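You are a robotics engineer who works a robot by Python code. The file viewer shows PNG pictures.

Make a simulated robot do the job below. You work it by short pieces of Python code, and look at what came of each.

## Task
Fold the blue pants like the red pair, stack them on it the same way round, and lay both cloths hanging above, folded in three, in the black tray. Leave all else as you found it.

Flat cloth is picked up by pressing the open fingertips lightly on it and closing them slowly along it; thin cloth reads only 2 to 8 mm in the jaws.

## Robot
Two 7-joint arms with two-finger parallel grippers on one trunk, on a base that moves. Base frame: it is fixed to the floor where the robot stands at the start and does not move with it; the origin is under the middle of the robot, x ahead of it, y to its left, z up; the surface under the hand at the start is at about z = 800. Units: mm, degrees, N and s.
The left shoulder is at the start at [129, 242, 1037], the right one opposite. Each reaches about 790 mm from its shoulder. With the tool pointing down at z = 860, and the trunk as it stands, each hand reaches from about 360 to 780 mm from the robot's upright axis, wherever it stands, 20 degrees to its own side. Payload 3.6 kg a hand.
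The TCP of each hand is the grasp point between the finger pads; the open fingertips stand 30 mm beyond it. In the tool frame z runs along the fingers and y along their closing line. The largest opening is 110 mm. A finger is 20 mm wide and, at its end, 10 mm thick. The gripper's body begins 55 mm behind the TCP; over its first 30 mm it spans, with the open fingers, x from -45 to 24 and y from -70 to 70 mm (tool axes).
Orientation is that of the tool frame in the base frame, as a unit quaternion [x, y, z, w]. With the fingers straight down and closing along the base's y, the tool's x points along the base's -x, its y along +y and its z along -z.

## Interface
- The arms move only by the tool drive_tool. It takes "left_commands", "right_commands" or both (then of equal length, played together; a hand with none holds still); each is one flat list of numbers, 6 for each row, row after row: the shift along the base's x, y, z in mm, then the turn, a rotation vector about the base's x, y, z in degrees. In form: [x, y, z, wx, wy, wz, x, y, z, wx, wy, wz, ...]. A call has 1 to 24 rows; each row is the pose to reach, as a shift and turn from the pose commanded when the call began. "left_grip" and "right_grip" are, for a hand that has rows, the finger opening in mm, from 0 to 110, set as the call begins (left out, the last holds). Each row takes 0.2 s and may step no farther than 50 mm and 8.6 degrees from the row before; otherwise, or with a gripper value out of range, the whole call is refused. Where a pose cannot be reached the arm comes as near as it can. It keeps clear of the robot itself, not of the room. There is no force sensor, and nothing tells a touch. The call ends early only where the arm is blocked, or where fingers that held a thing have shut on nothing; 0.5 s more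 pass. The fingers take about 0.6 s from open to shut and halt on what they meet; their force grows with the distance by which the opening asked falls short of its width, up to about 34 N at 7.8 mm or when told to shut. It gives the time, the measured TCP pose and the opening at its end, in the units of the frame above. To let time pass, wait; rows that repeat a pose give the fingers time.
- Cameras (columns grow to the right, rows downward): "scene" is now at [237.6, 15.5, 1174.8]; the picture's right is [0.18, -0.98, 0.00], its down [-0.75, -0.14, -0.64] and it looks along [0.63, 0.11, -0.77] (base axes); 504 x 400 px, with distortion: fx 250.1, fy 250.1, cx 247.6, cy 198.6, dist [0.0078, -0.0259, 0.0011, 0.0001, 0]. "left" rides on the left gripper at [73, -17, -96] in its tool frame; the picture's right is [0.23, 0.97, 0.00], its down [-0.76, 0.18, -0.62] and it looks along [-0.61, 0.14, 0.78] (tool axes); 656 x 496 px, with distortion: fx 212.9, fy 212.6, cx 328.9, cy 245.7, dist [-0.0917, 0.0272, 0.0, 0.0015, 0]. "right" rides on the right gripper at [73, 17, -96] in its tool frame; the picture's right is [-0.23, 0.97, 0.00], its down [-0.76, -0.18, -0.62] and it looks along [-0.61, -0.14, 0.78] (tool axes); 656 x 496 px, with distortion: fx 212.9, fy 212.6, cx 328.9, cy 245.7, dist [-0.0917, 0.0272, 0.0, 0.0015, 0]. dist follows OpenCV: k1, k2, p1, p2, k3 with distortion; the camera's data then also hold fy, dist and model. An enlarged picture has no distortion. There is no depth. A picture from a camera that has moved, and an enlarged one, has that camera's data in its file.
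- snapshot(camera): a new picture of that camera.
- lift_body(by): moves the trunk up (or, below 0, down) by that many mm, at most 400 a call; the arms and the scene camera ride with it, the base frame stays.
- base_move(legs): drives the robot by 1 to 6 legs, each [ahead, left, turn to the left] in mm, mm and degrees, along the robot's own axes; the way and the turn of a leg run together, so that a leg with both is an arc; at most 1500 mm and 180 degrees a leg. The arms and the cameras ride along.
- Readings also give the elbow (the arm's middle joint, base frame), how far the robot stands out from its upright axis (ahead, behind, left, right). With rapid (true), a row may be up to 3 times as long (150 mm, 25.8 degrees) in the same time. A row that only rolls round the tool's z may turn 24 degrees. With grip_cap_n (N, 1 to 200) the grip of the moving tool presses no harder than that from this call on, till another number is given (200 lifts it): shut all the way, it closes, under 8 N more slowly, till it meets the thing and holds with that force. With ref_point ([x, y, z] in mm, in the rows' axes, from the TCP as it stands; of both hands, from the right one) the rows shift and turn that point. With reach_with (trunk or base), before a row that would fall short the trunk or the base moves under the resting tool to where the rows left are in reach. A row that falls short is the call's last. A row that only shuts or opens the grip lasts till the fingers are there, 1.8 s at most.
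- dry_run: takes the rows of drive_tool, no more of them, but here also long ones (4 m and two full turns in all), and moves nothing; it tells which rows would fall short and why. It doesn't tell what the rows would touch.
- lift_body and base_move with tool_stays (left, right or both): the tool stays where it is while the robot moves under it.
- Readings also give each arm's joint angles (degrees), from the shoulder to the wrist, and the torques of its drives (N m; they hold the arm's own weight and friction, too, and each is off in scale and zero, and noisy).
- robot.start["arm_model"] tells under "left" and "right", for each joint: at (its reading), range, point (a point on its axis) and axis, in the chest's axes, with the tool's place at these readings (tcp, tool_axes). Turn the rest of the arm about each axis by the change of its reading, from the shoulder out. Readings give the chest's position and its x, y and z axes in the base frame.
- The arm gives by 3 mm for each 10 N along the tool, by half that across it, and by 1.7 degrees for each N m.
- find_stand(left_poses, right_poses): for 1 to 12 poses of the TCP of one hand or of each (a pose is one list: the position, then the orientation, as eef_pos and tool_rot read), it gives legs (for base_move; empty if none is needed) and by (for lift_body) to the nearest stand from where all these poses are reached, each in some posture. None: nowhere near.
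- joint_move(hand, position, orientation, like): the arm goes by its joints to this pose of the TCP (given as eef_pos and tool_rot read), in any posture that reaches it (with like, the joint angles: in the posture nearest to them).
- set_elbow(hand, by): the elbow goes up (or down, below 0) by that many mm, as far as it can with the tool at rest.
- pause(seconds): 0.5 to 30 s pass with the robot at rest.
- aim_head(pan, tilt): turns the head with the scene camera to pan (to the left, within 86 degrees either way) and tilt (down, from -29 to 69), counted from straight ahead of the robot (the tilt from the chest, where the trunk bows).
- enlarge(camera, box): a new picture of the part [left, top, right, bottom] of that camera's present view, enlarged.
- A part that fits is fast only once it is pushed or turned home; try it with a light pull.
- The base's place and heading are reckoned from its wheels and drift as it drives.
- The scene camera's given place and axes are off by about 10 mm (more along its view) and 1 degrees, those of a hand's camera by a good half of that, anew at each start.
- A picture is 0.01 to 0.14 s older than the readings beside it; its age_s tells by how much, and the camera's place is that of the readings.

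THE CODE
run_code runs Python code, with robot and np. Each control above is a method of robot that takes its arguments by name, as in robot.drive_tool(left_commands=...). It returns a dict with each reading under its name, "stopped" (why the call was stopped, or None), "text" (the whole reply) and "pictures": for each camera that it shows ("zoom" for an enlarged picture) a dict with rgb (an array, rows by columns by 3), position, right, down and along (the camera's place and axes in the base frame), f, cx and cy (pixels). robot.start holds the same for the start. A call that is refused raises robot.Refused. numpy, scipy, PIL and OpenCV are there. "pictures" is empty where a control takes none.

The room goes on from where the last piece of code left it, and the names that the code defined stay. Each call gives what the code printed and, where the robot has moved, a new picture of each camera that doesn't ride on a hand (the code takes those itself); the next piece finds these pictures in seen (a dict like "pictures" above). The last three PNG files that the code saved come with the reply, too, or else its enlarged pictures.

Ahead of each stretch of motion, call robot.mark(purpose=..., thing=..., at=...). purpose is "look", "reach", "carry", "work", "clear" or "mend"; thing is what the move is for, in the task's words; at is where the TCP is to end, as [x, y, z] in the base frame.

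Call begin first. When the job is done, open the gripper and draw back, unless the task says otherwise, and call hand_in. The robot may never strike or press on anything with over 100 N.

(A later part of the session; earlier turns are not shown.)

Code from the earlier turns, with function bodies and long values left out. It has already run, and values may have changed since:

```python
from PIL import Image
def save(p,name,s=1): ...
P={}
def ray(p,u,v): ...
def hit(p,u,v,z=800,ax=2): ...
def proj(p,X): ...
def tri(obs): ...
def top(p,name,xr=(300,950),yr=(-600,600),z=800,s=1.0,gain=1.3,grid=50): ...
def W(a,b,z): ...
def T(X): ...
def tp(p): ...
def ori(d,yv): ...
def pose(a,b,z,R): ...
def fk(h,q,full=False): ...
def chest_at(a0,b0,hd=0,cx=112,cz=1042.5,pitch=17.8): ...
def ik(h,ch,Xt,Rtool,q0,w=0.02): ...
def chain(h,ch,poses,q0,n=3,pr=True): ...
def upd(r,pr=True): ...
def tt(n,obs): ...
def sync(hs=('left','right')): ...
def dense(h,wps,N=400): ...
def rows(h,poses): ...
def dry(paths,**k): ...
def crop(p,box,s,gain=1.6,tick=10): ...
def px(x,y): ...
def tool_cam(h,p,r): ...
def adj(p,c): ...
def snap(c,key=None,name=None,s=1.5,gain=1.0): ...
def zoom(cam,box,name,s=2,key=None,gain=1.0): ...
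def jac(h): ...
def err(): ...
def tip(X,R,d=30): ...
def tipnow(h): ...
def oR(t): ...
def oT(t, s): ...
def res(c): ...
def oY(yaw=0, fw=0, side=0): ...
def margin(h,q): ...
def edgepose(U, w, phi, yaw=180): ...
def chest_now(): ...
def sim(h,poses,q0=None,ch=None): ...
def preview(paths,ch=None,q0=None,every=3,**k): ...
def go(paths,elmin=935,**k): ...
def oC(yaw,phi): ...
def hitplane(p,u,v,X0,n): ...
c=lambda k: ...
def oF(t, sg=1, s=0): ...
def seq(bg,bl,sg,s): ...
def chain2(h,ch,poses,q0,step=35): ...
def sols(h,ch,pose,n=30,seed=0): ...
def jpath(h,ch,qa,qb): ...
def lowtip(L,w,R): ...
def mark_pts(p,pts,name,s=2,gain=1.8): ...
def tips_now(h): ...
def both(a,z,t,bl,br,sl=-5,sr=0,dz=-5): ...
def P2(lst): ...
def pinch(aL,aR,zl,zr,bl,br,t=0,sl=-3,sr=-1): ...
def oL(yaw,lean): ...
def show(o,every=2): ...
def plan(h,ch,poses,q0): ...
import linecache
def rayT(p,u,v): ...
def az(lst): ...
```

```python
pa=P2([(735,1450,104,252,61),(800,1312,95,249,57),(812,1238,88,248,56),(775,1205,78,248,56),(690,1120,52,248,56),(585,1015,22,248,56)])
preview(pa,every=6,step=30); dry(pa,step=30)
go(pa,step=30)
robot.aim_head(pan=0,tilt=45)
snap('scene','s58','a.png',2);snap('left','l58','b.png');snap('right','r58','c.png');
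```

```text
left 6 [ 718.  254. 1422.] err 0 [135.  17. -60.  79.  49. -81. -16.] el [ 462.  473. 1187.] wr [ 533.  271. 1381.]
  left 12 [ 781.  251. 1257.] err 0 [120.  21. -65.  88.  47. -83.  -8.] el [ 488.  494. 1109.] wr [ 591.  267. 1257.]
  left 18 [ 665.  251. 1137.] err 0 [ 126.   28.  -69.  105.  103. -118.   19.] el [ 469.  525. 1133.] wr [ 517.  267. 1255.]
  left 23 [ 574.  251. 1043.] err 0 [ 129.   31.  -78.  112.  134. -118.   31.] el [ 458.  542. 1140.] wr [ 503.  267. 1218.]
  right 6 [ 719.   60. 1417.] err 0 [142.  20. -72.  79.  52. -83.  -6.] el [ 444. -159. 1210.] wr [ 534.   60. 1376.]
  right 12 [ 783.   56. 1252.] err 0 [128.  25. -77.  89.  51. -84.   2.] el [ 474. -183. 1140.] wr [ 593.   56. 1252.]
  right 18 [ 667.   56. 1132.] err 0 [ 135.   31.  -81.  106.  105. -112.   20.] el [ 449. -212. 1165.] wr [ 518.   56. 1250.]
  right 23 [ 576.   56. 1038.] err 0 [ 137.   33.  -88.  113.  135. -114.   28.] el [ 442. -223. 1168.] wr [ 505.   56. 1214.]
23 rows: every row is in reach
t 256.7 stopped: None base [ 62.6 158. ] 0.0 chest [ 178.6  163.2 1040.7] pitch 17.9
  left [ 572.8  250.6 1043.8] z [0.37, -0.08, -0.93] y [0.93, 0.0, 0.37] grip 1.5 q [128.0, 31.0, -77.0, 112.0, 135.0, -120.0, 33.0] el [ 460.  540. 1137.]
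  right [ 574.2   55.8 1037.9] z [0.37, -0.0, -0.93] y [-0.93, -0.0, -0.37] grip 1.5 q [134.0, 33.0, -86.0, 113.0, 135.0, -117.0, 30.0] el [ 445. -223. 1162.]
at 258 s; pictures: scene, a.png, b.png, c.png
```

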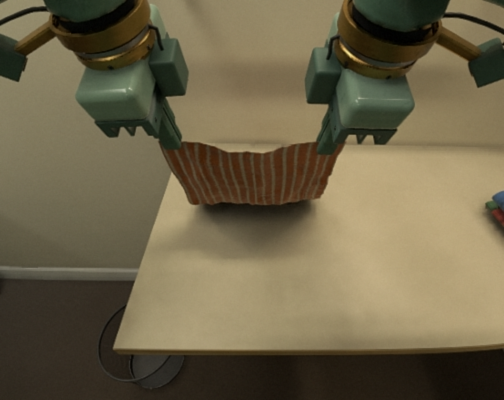

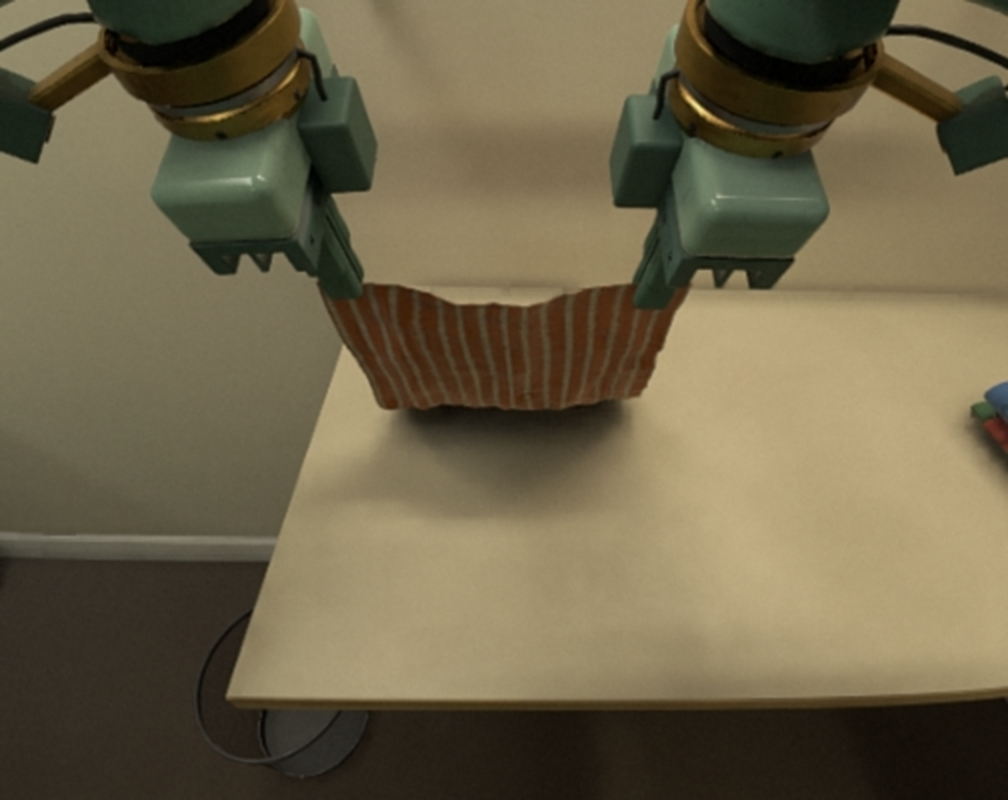

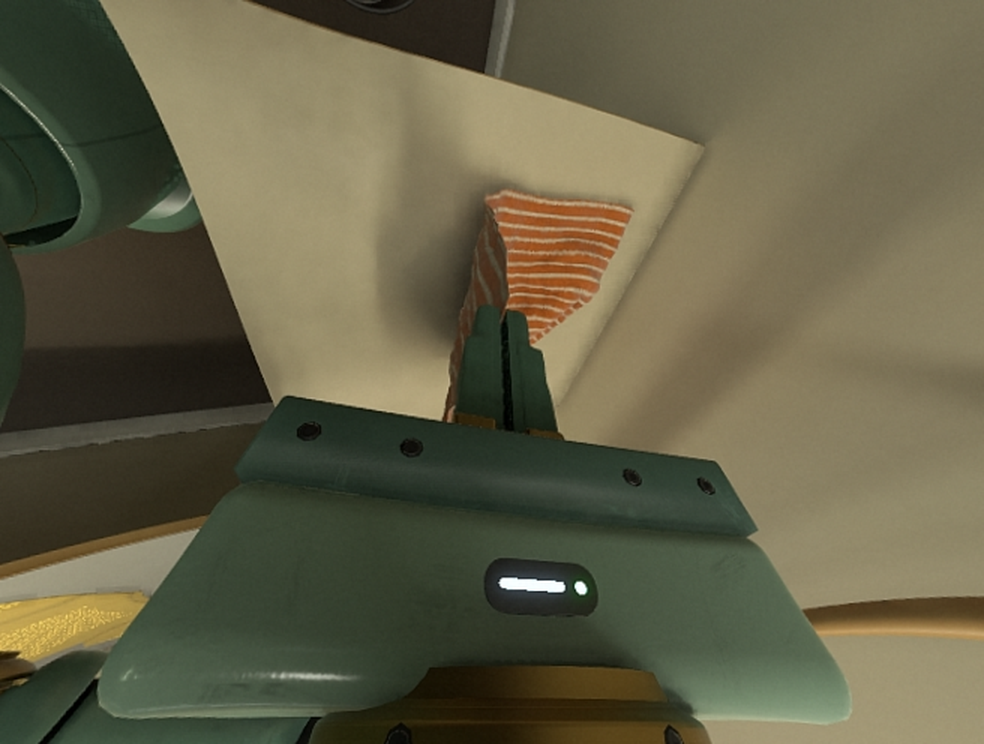

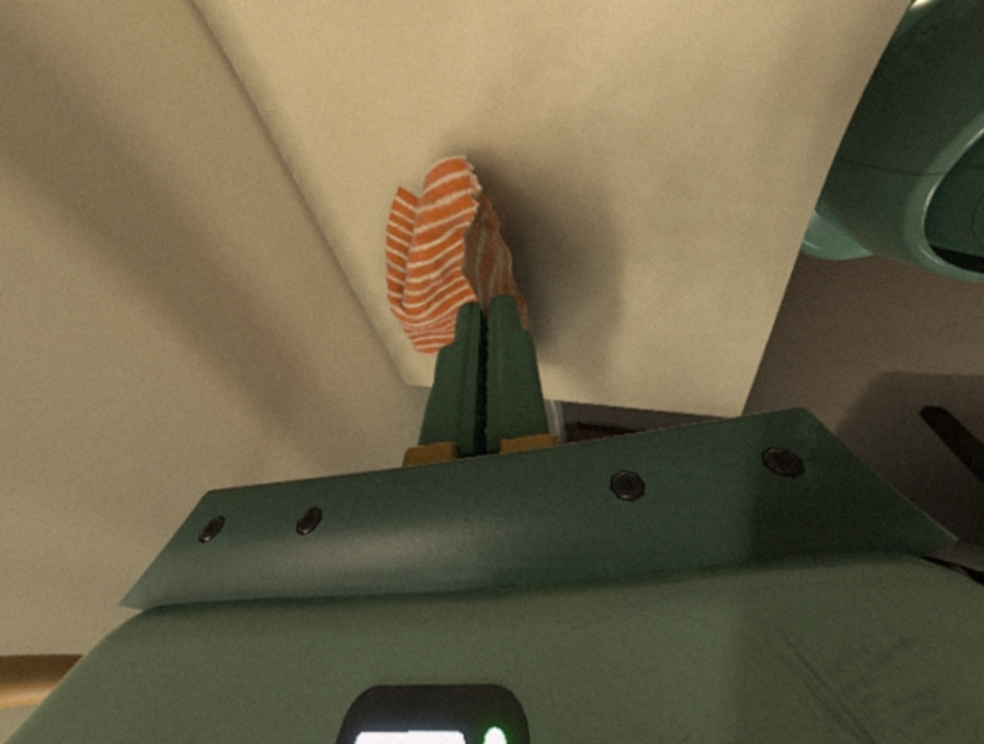

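```python
zoom('left',[300,110,440,245],'b.png',2,'zl58',1.4);zoom('right',[230,90,370,245],'c.png',2,'zr58',1.4)
A=top(tp(P['l58']),None,xr=(560,900),yr=(-20,320),z=801,s=2.0,grid=20,gain=1.6)
B=top(tp(P['r58']),None,xr=(560,900),yr=(-20,320),z=796,s=2.0,grid=20,gain=1.6)
Image.fromarray(np.hstack([A,B])).save('a.png')
```

```text
at 258 s; pictures: b.png, c.png, a.png
```

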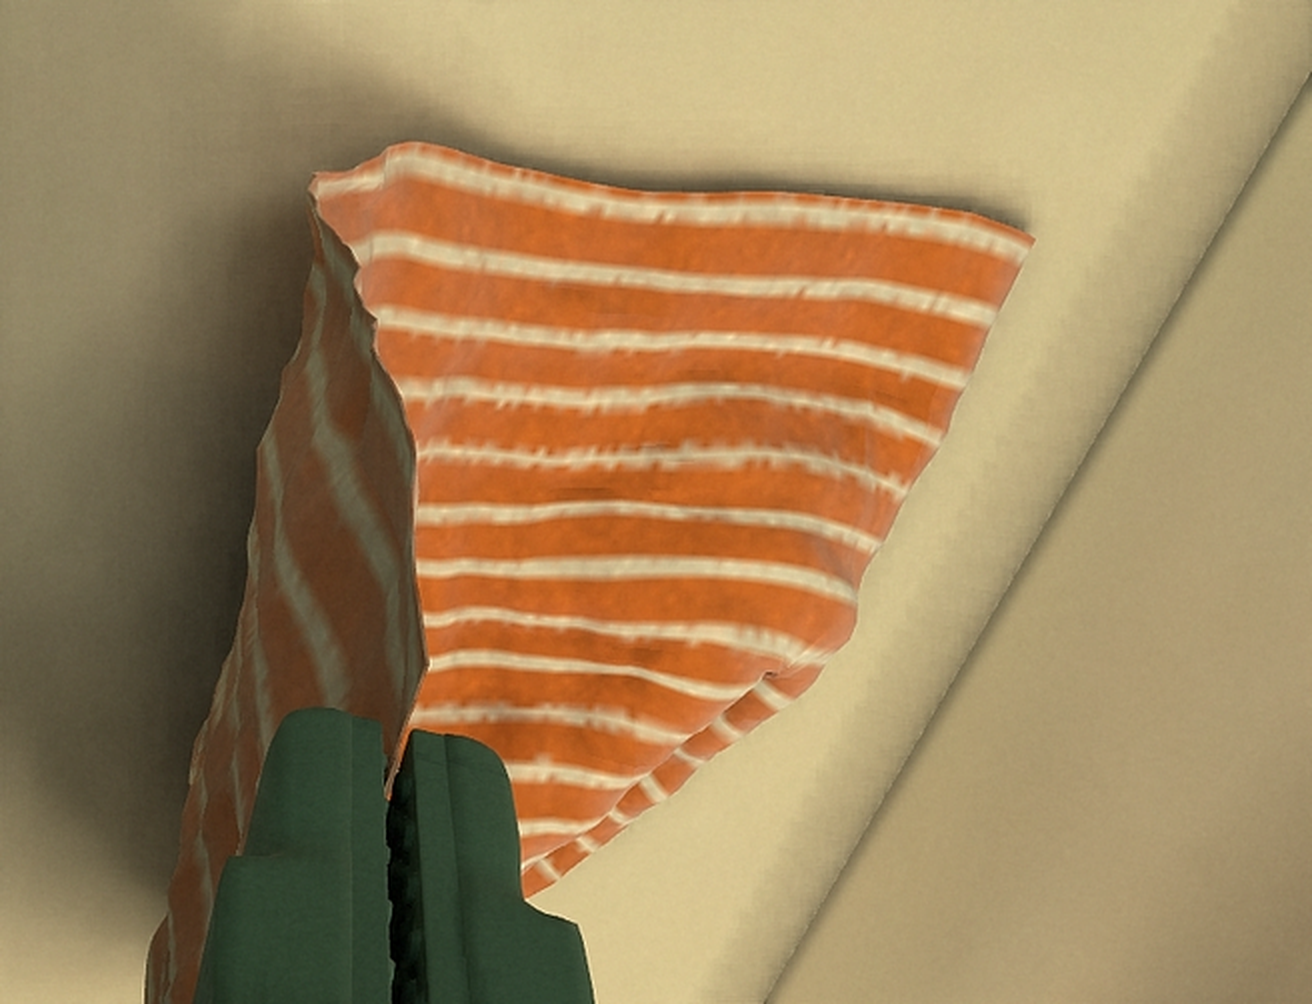

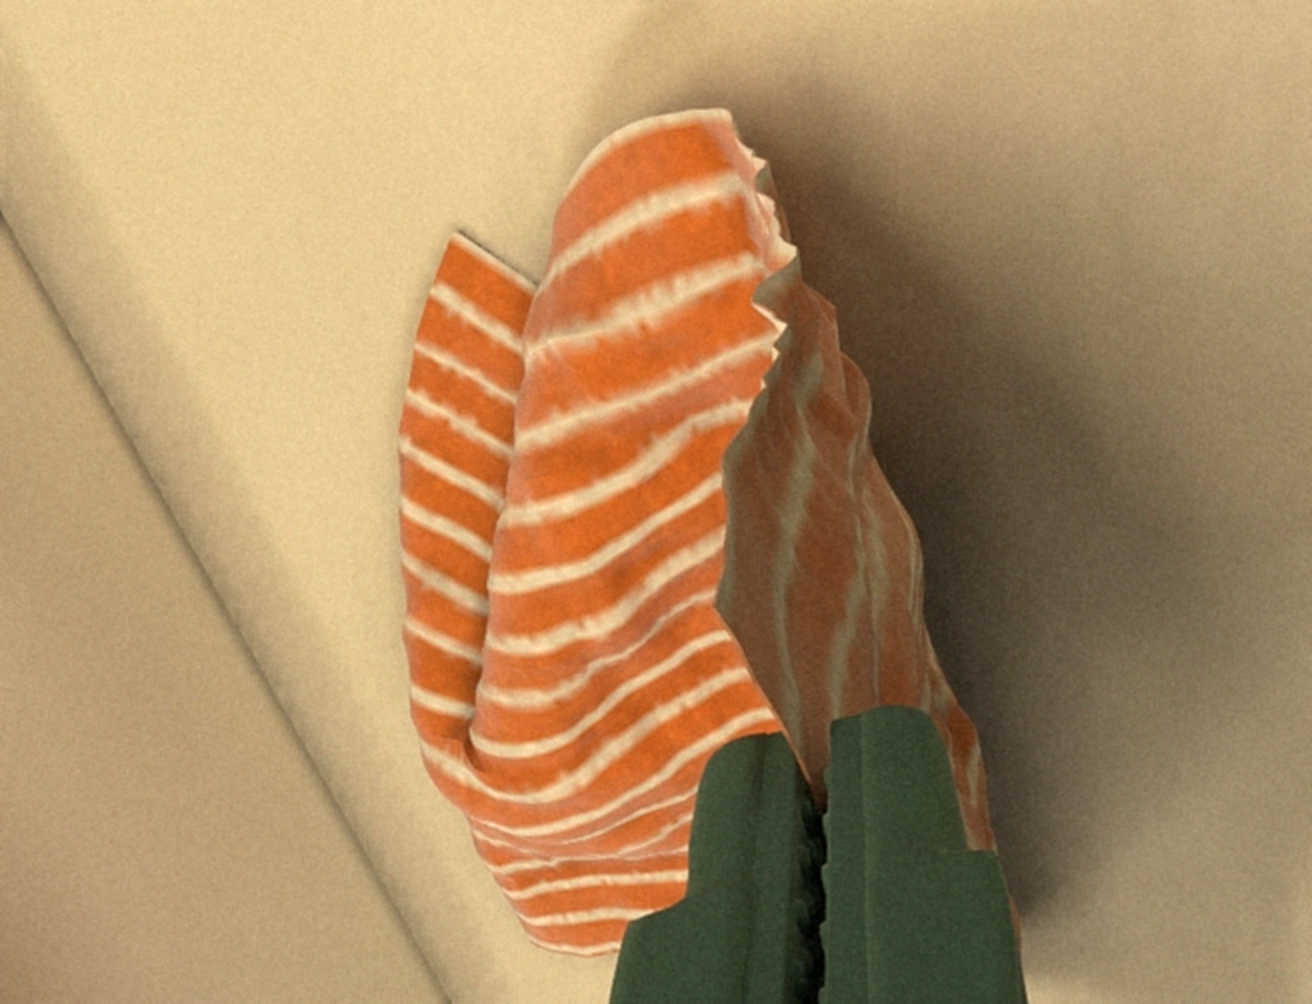

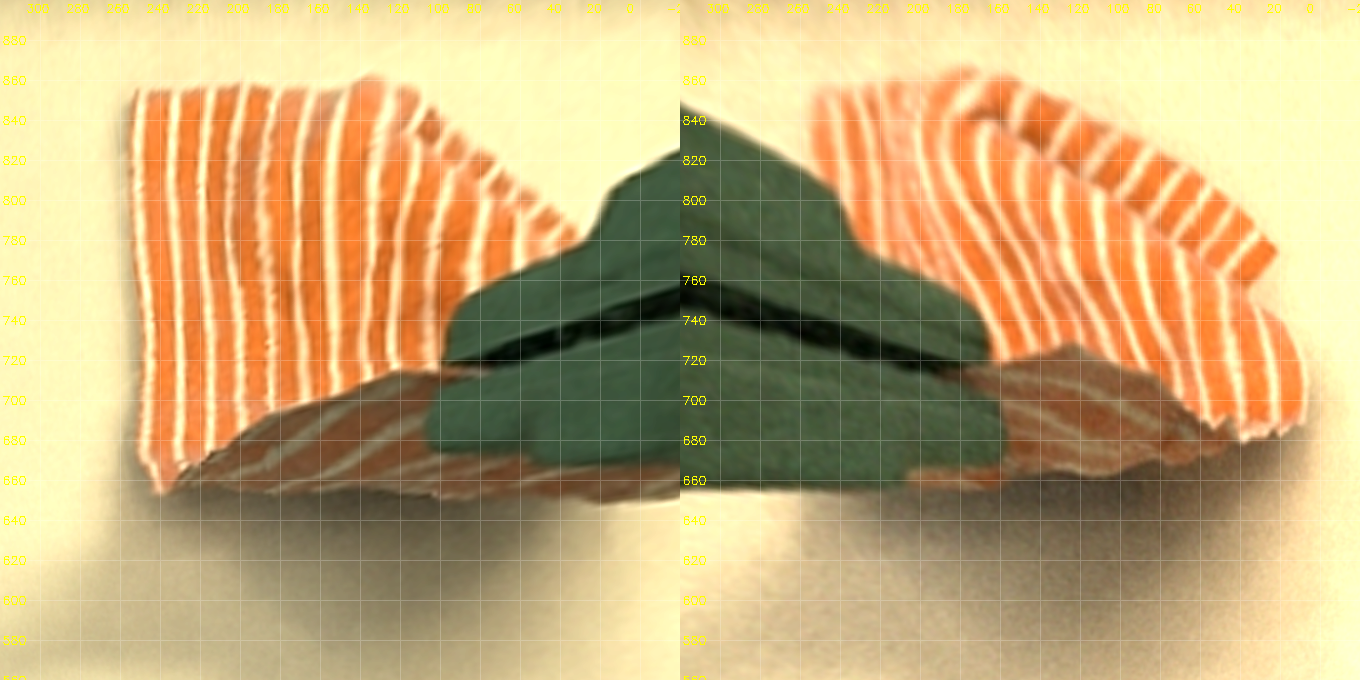

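```python
robot.mark(purpose='mend',thing='orange striped cloth: let the pleat at its far corner fall out',at=list(W(700,152,1215)))
pa=P2([(650,1110,50,248,55),(725,1205,76,248,55)])
go(pa,step=30)
snap('scene','s59','a.png',2);snap('left','l59','b.png');snap('right','r59','c.png');
```

```text
t 260.5 stopped: None base [ 62.6 158. ] 0.0 chest [ 178.6  163.2 1040.8] pitch 17.9
  left [ 695.2  250.4 1212.9] z [0.97, -0.09, -0.24] y [0.25, 0.0, 0.97] grip 1.5 q [122.0, 26.0, -64.0, 105.0, 74.0, -110.0, 9.0] el [ 476.  518. 1120.]
  right [ 697.3   54.9 1208.2] z [0.97, 0.0, -0.25] y [-0.25, -0.01, -0.97] grip 1.5 q [131.0, 30.0, -76.0, 106.0, 78.0, -107.0, 15.0] el [ 456. -210. 1154.]
at 262 s; pictures: scene, a.png, b.png, c.png
```

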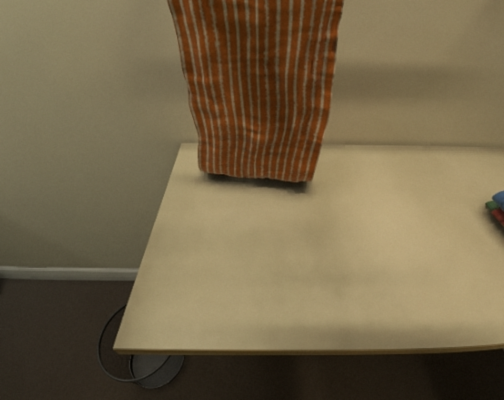

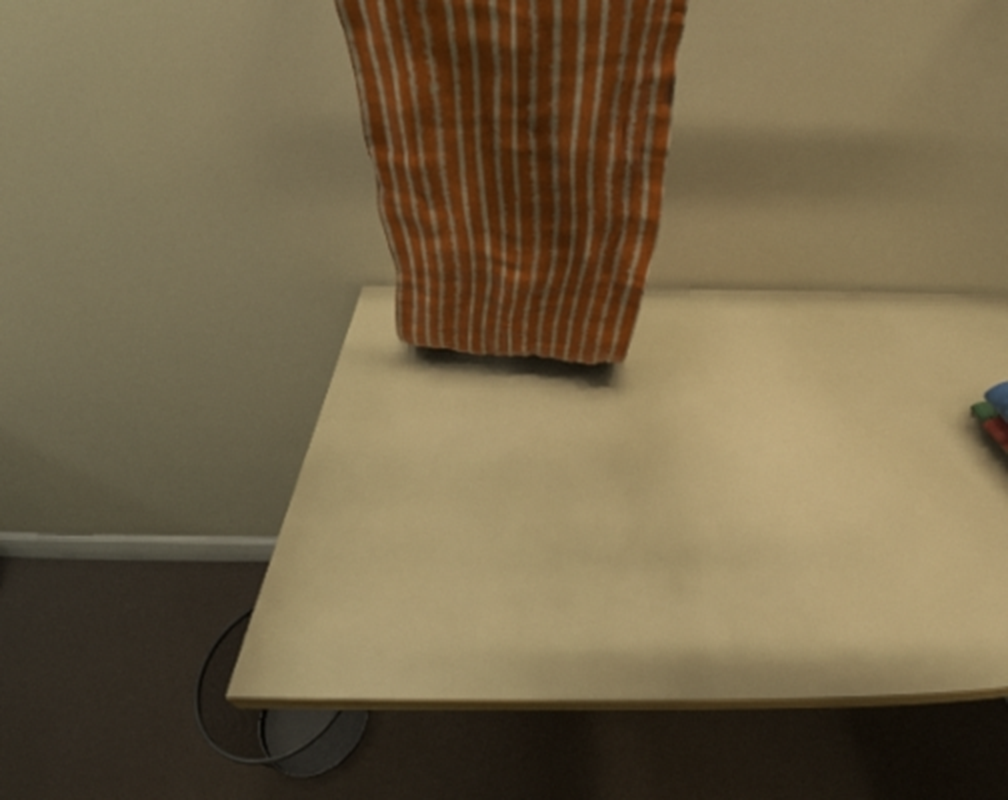

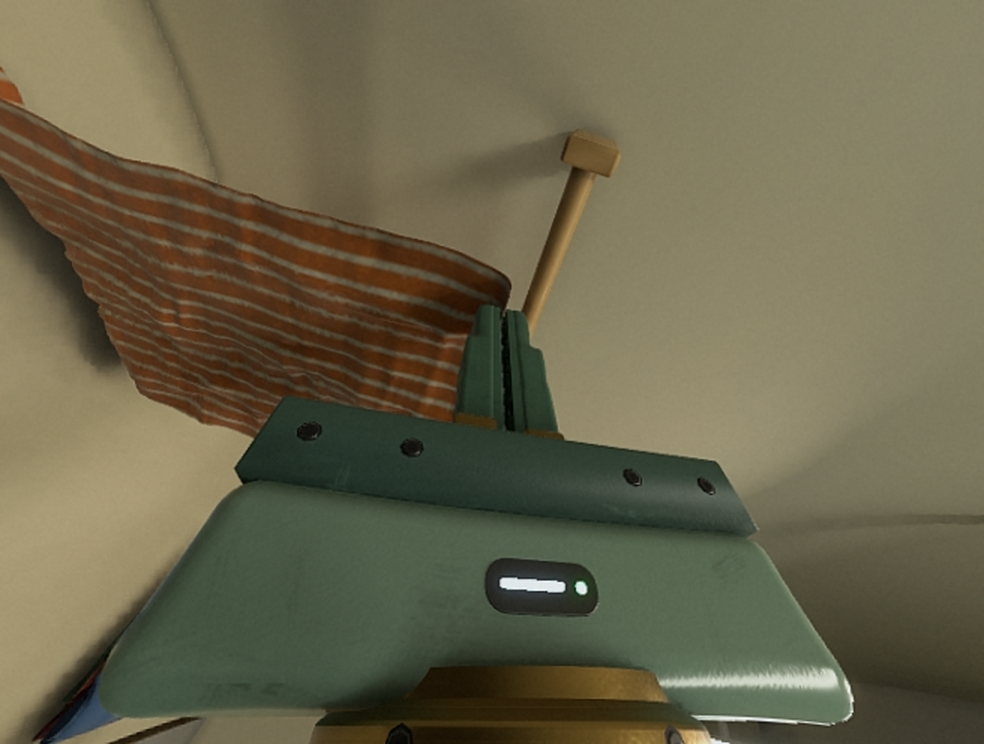

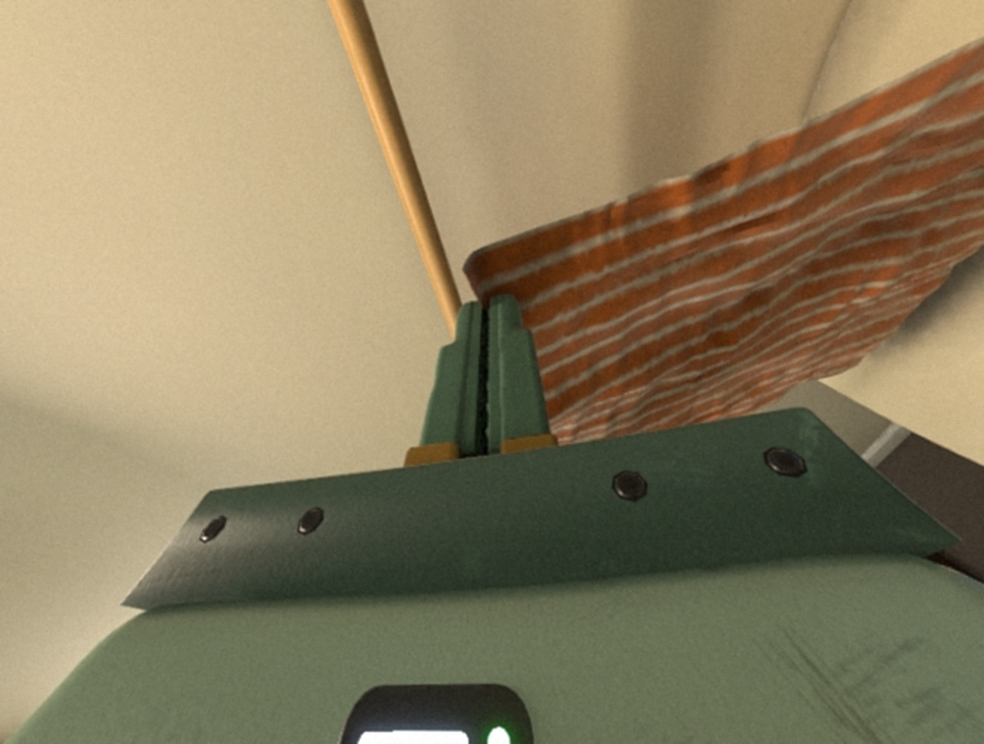

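```python
robot.mark(purpose='carry',thing='orange striped cloth: lay it flat on the table',at=list(W(530,152,1040)))
pa=P2([(655,1160,58,248,54),(590,1085,36,248,53),(540,1015,20,248,53)])
dry(pa,step=28)
go(pa,step=28)
snap('scene','s60','b.png',2);snap('left','l60');snap('right','r60')
A=top(tp(P['l60']),None,xr=(540,880),yr=(-20,320),z=801,s=2.0,grid=20,gain=1.6)
B=top(tp(P['r60']),None,xr=(540,880),yr=(-20,320),z=796,s=2.0,grid=20,gain=1.6)
Image.fromarray(np.hstack([A,B])).save('a.png')
zoom('right',[200,80,400,250],'c.png',2,'zr60',1.4)
```

```text
10 rows: every row is in reach
t 264.6 stopped: None base [ 62.6 158. ] 0.0 chest [ 179.2  163.1 1039.7] pitch 18.0
  left [ 529.1  250.1 1043.7] z [0.34, -0.09, -0.94] y [0.94, 0.0, 0.34] grip 1.5 q [131.0, 32.0, -77.0, 119.0, 141.0, -119.0, 39.0] el [ 451.  547. 1150.]
  right [ 530.5   53.2 1038. ] z [0.35, 0.0, -0.94] y [-0.94, 0.0, -0.35] grip 1.5 q [139.0, 35.0, -86.0, 121.0, 141.0, -115.0, 35.0] el [ 431. -232. 1177.]
at 265 s; pictures: scene, b.png, a.png, c.png
```

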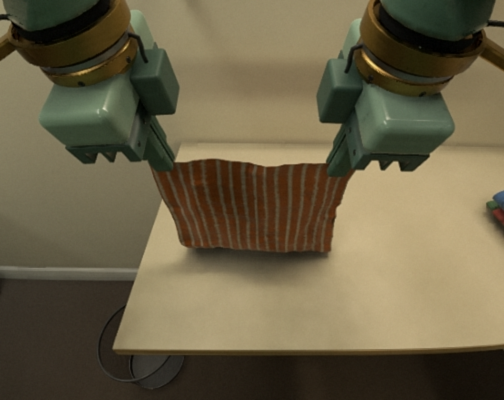

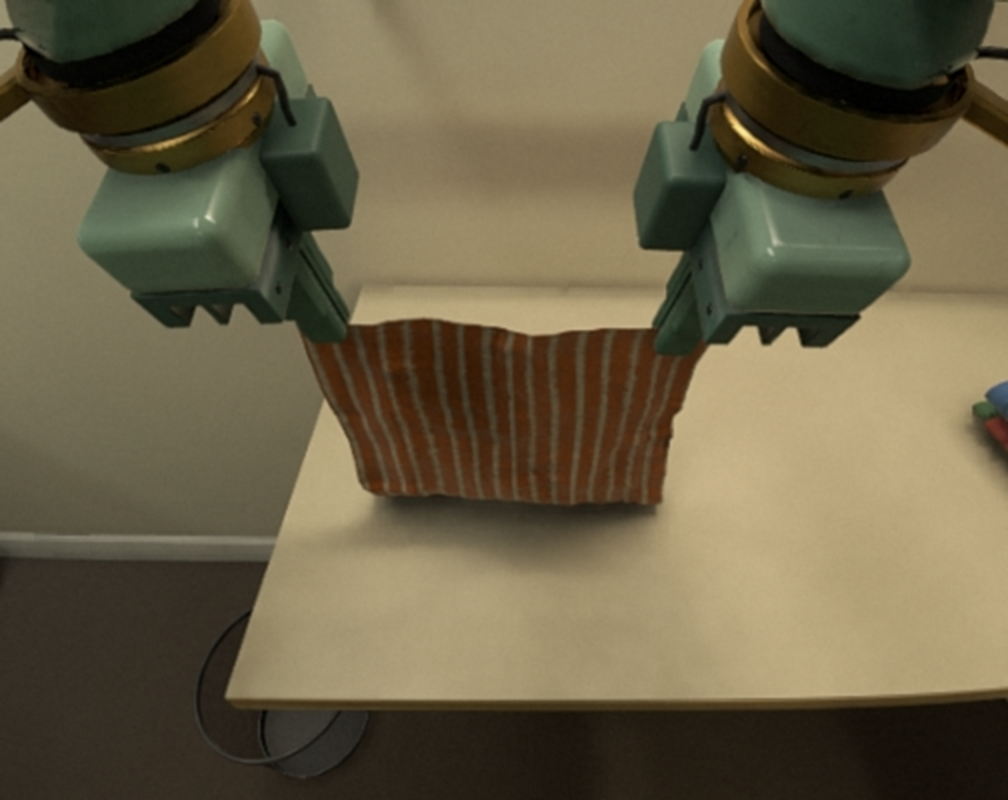

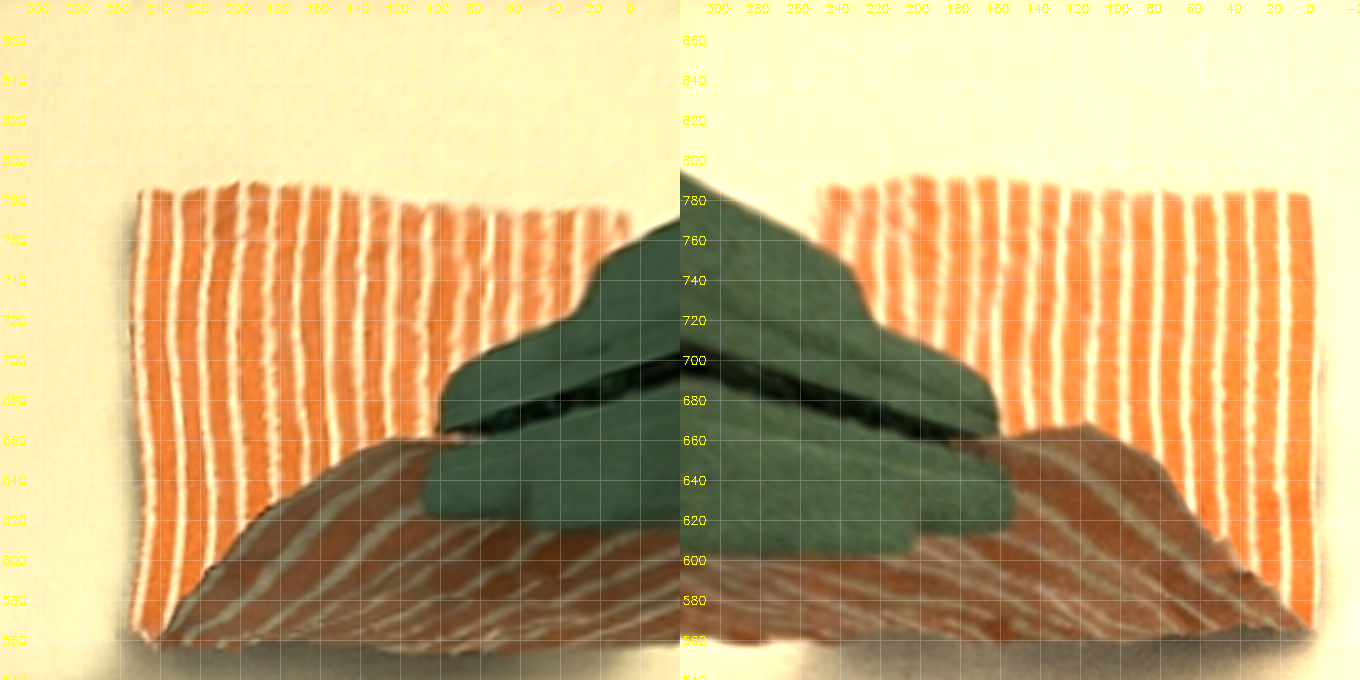

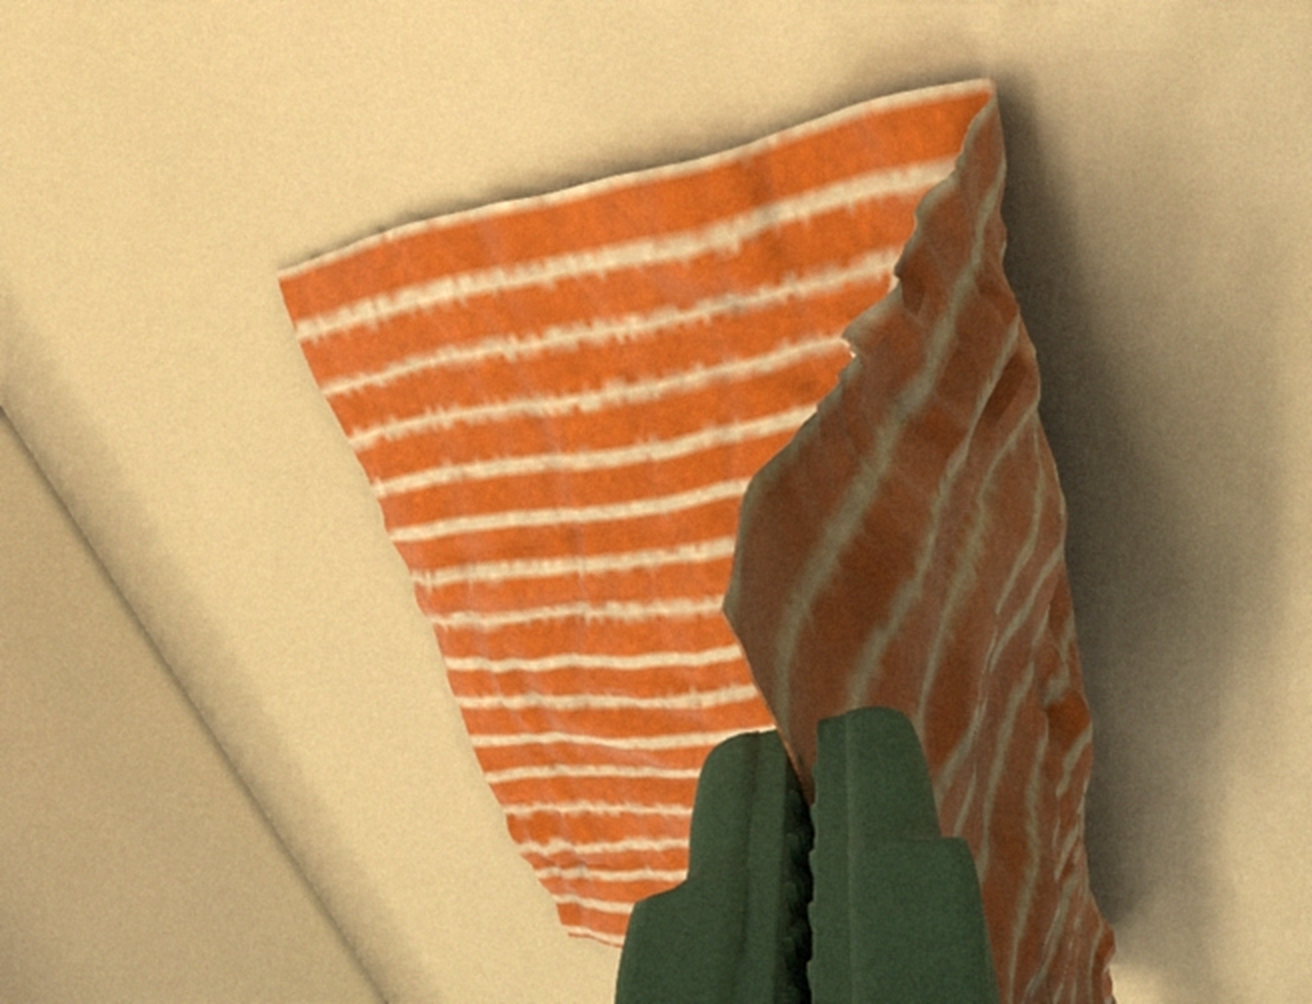

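```python
robot.mark(purpose='work',thing='orange striped cloth: fold the near third',at=list(W(600,130,840)))
pa=P2([(500,975,16,237,40),(470,940,11,230,32),(478,918,6,229,31),(525,898,-4,229,31),(566,862,-14,229,31),(584,826,-22,229,31)])
preview(pa,every=4,step=22); dry(pa,step=22)
go(pa,step=22)
snap('left','l61','b.png');snap('right','r61','c.png');snap('scene','s61','a.png',2);
```

```text
left 4 [476. 236. 989.] err 0 [ 128.   30.  -79.  129.  139. -113.   47.] el [ 462.  538. 1135.] wr [ 431.  252. 1173.]
  left 8 [510. 232. 934.] err 0 [ 116.   29.  -81.  117.  140. -113.   37.] el [ 480.  532. 1079.] wr [ 513.  248. 1123.]
  left 12 [579. 232. 883.] err 0 [ 108.   23.  -84.   91.  147. -120.   21.] el [ 495.  502. 1035.] wr [ 631.  248. 1065.]
  left 14 [595. 232. 854.] err 0 [ 104.   20.  -85.   81.  150. -123.   16.] el [ 499.  485. 1016.] wr [ 666.  248. 1029.]
  right 4 [478.  36. 984.] err 0 [ 136.   39.  -88.  133.  141. -110.   40.] el [ 428. -254. 1156.] wr [ 433.   36. 1168.]
  right 8 [512.  31. 929.] err 0 [ 124.   39.  -91.  121.  142. -111.   29.] el [ 449. -251. 1107.] wr [ 515.   31. 1119.]
  right 12 [581.  31. 878.] err 0 [ 115.   31.  -94.   95.  150. -118.   14.] el [ 479. -214. 1065.] wr [ 634.   31. 1061.]
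  right 14 [597.  31. 849.] err 0 [ 111.   27.  -96.   85.  153. -121.    9.] el [ 489. -195. 1045.] wr [ 668.   31. 1025.]
14 rows: every row is in reach
t 268.6 stopped: None base [ 62.6 158. ] 0.0 chest [ 178.9  163.3 1040.3] pitch 18.0
  left [593.7 231.8 853.4] z [-0.37, -0.09, -0.92] y [0.93, -0.0, -0.38] grip 1.5 q [104.0, 20.0, -85.0, 82.0, 150.0, -122.0, 16.0] el [ 499.  486. 1016.]
  right [596.4  31.2 848.8] z [-0.38, -0.0, -0.93] y [-0.93, -0.0, 0.38] grip 1.5 q [111.0, 27.0, -96.0, 85.0, 153.0, -121.0, 9.0] el [ 488. -195. 1046.]
at 269 s; pictures: scene, b.png, c.png, a.png
```

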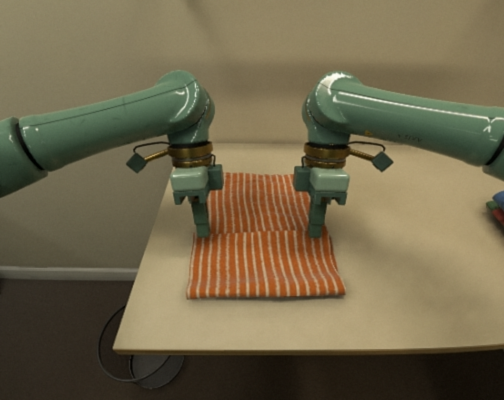

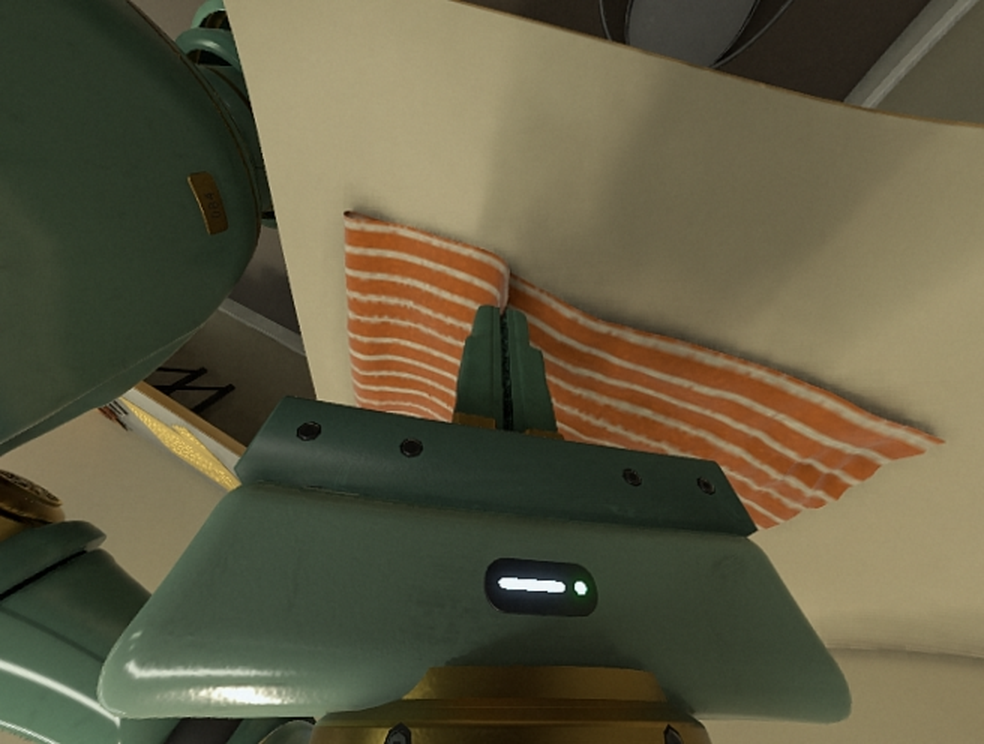

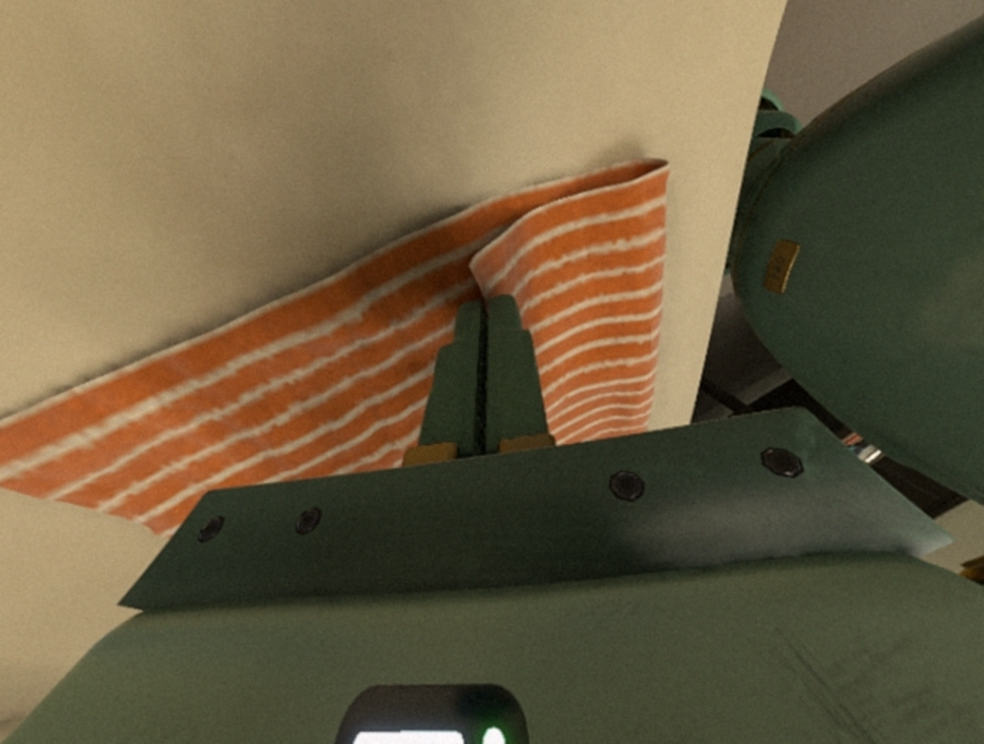

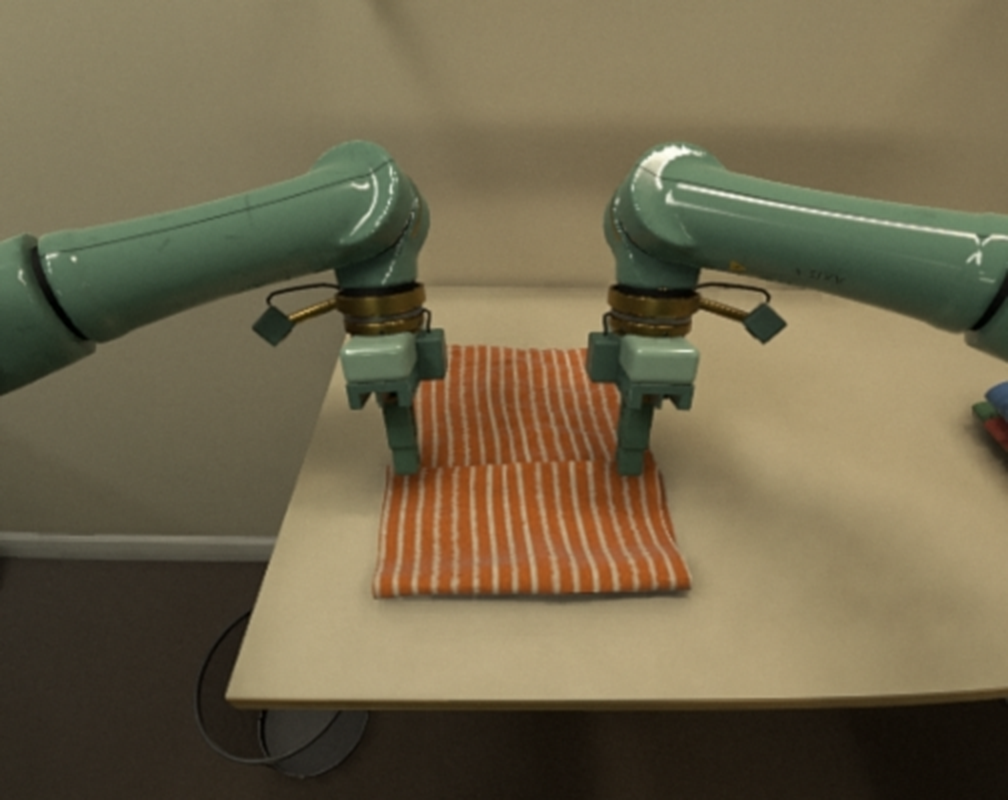

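```python
tt('fold L',[(P['l61'],345/1.5,212/1.5),(P['s61'],375/2,596/2)])
tt('fold R',[(P['r61'],668/1.5,162/1.5),(P['s61'],691/2,588/2)])
print('fold',T(hit(P['l61'],345/1.5,212/1.5,806)),T(hit(P['r61'],668/1.5,162/1.5,803)),'end',T(hit(P['l61'],944/1.5,441/1.5,803)),T(hit(P['r61'],0/1.5,485/1.5,797)))
A=top(tp(P['l61']),None,xr=(440,820),yr=(120,320),z=803,s=2.5,grid=20,gain=1.6)
B=top(tp(P['r61']),None,xr=(440,820),yr=(-60,140),z=798,s=2.5,grid=20,gain=1.6)
Image.fromarray(np.hstack([A,B])).save('a.png')
top(tp(P['s61']),'b.png',xr=(440,820),yr=(-60,320),z=804,s=2.5,grid=20,gain=1.6);
```

```text
fold L [475.2 244.5 808.3] [1.4 1.4]
fold R [482.8  -1.1 807.8] [3. 3.]
fold [473.6 242.  806. ] [476.   -2.5 803. ] end [774.5 252.2 803. ] [782.2  29.8 797. ]
at 269 s; pictures: a.png, b.png
```

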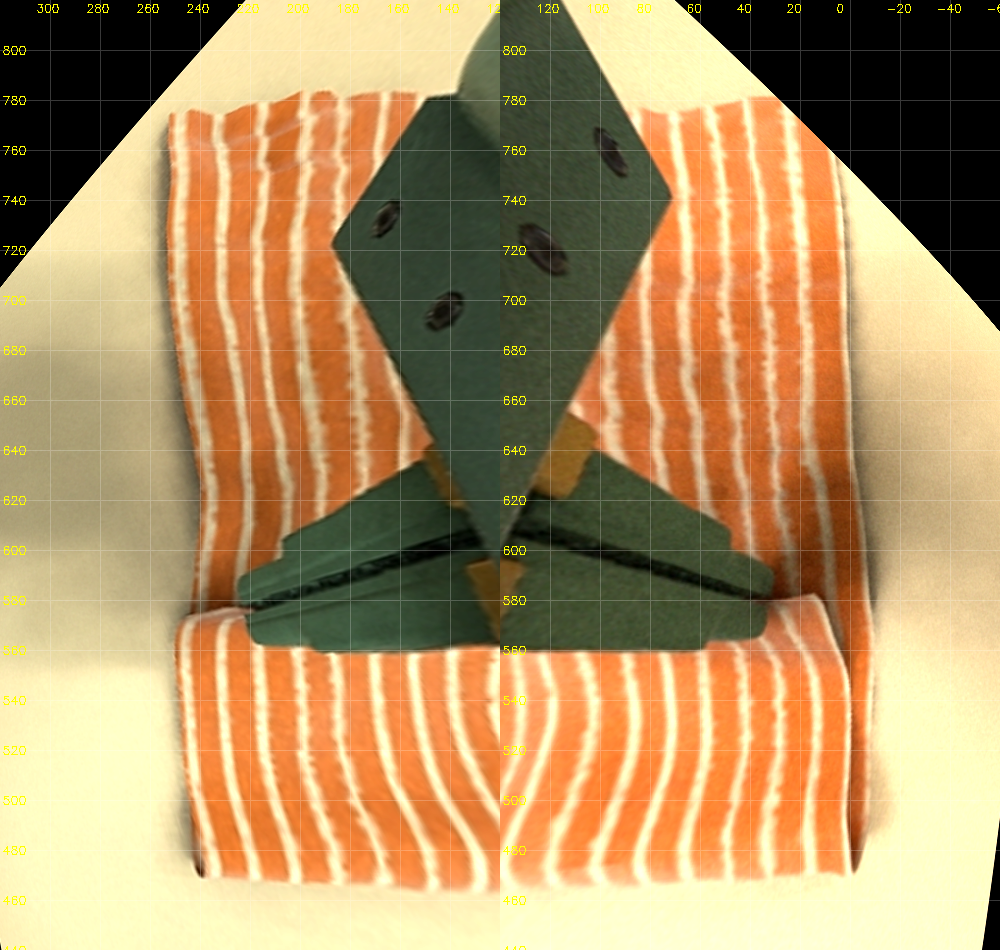

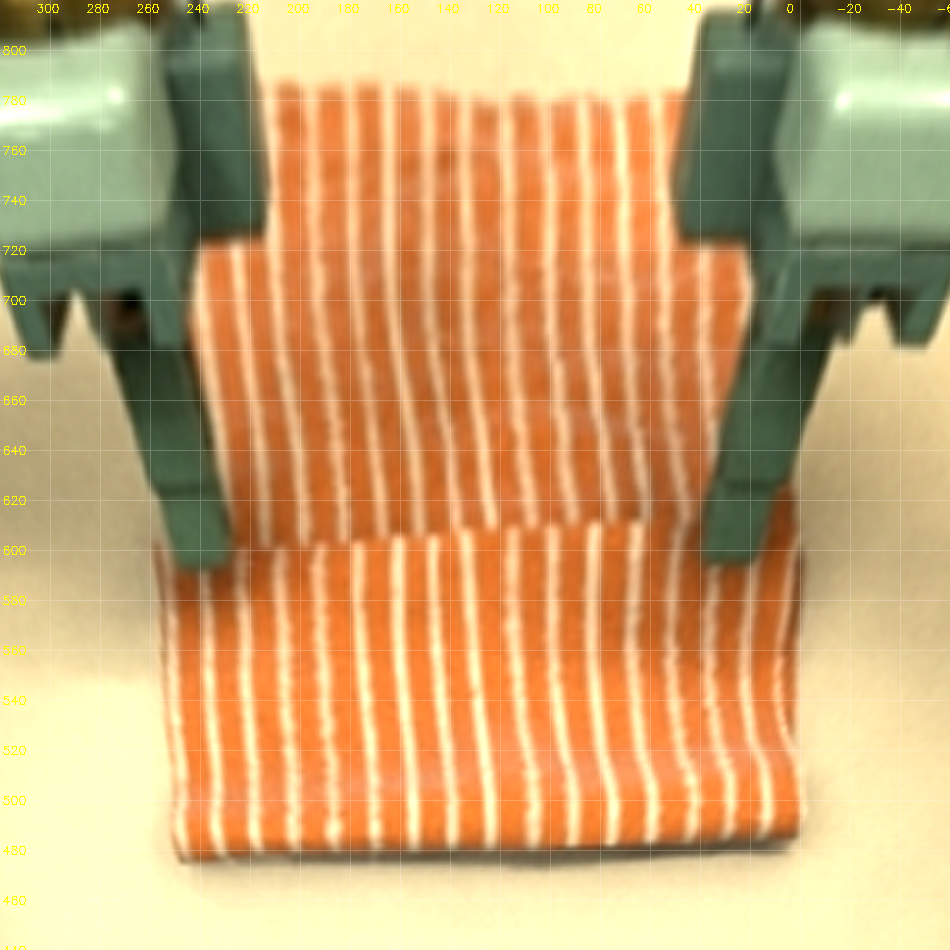

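```python
go(P2([(596,812,-26,223,24)]),step=12,pr=False)
go(P2([(599,816,-24,223,24)]),n=2,grip={'left':22,'right':22},check=False)
zoom('left',[250,130,450,280],'b.png',2,'zl62',1.4);zoom('right',[220,120,420,270],'c.png',2,'zr62',1.4)
zoom('scene',[175,160,360,310],'a.png',2,'sz62',1.3)
```

```text
t 270.4 stopped: None base [ 62.6 158. ] 0.0 chest [ 179.   163.3 1040.3] pitch 18.0
  left [610.6 224.7 844.2] z [-0.41, -0.09, -0.91] y [0.91, -0.0, -0.41] grip 22.5 q [103.0, 16.0, -86.0, 73.0, 152.0, -125.0, 14.0] el [ 503.  465. 1012.]
  right [612.3  23.9 838.6] z [-0.41, -0.0, -0.91] y [-0.91, 0.0, 0.41] grip 21.5 q [109.0, 26.0, -96.0, 78.0, 154.0, -123.0, 6.0] el [ 492. -186. 1039.]
at 270 s; pictures: scene, b.png, c.png, a.png
```

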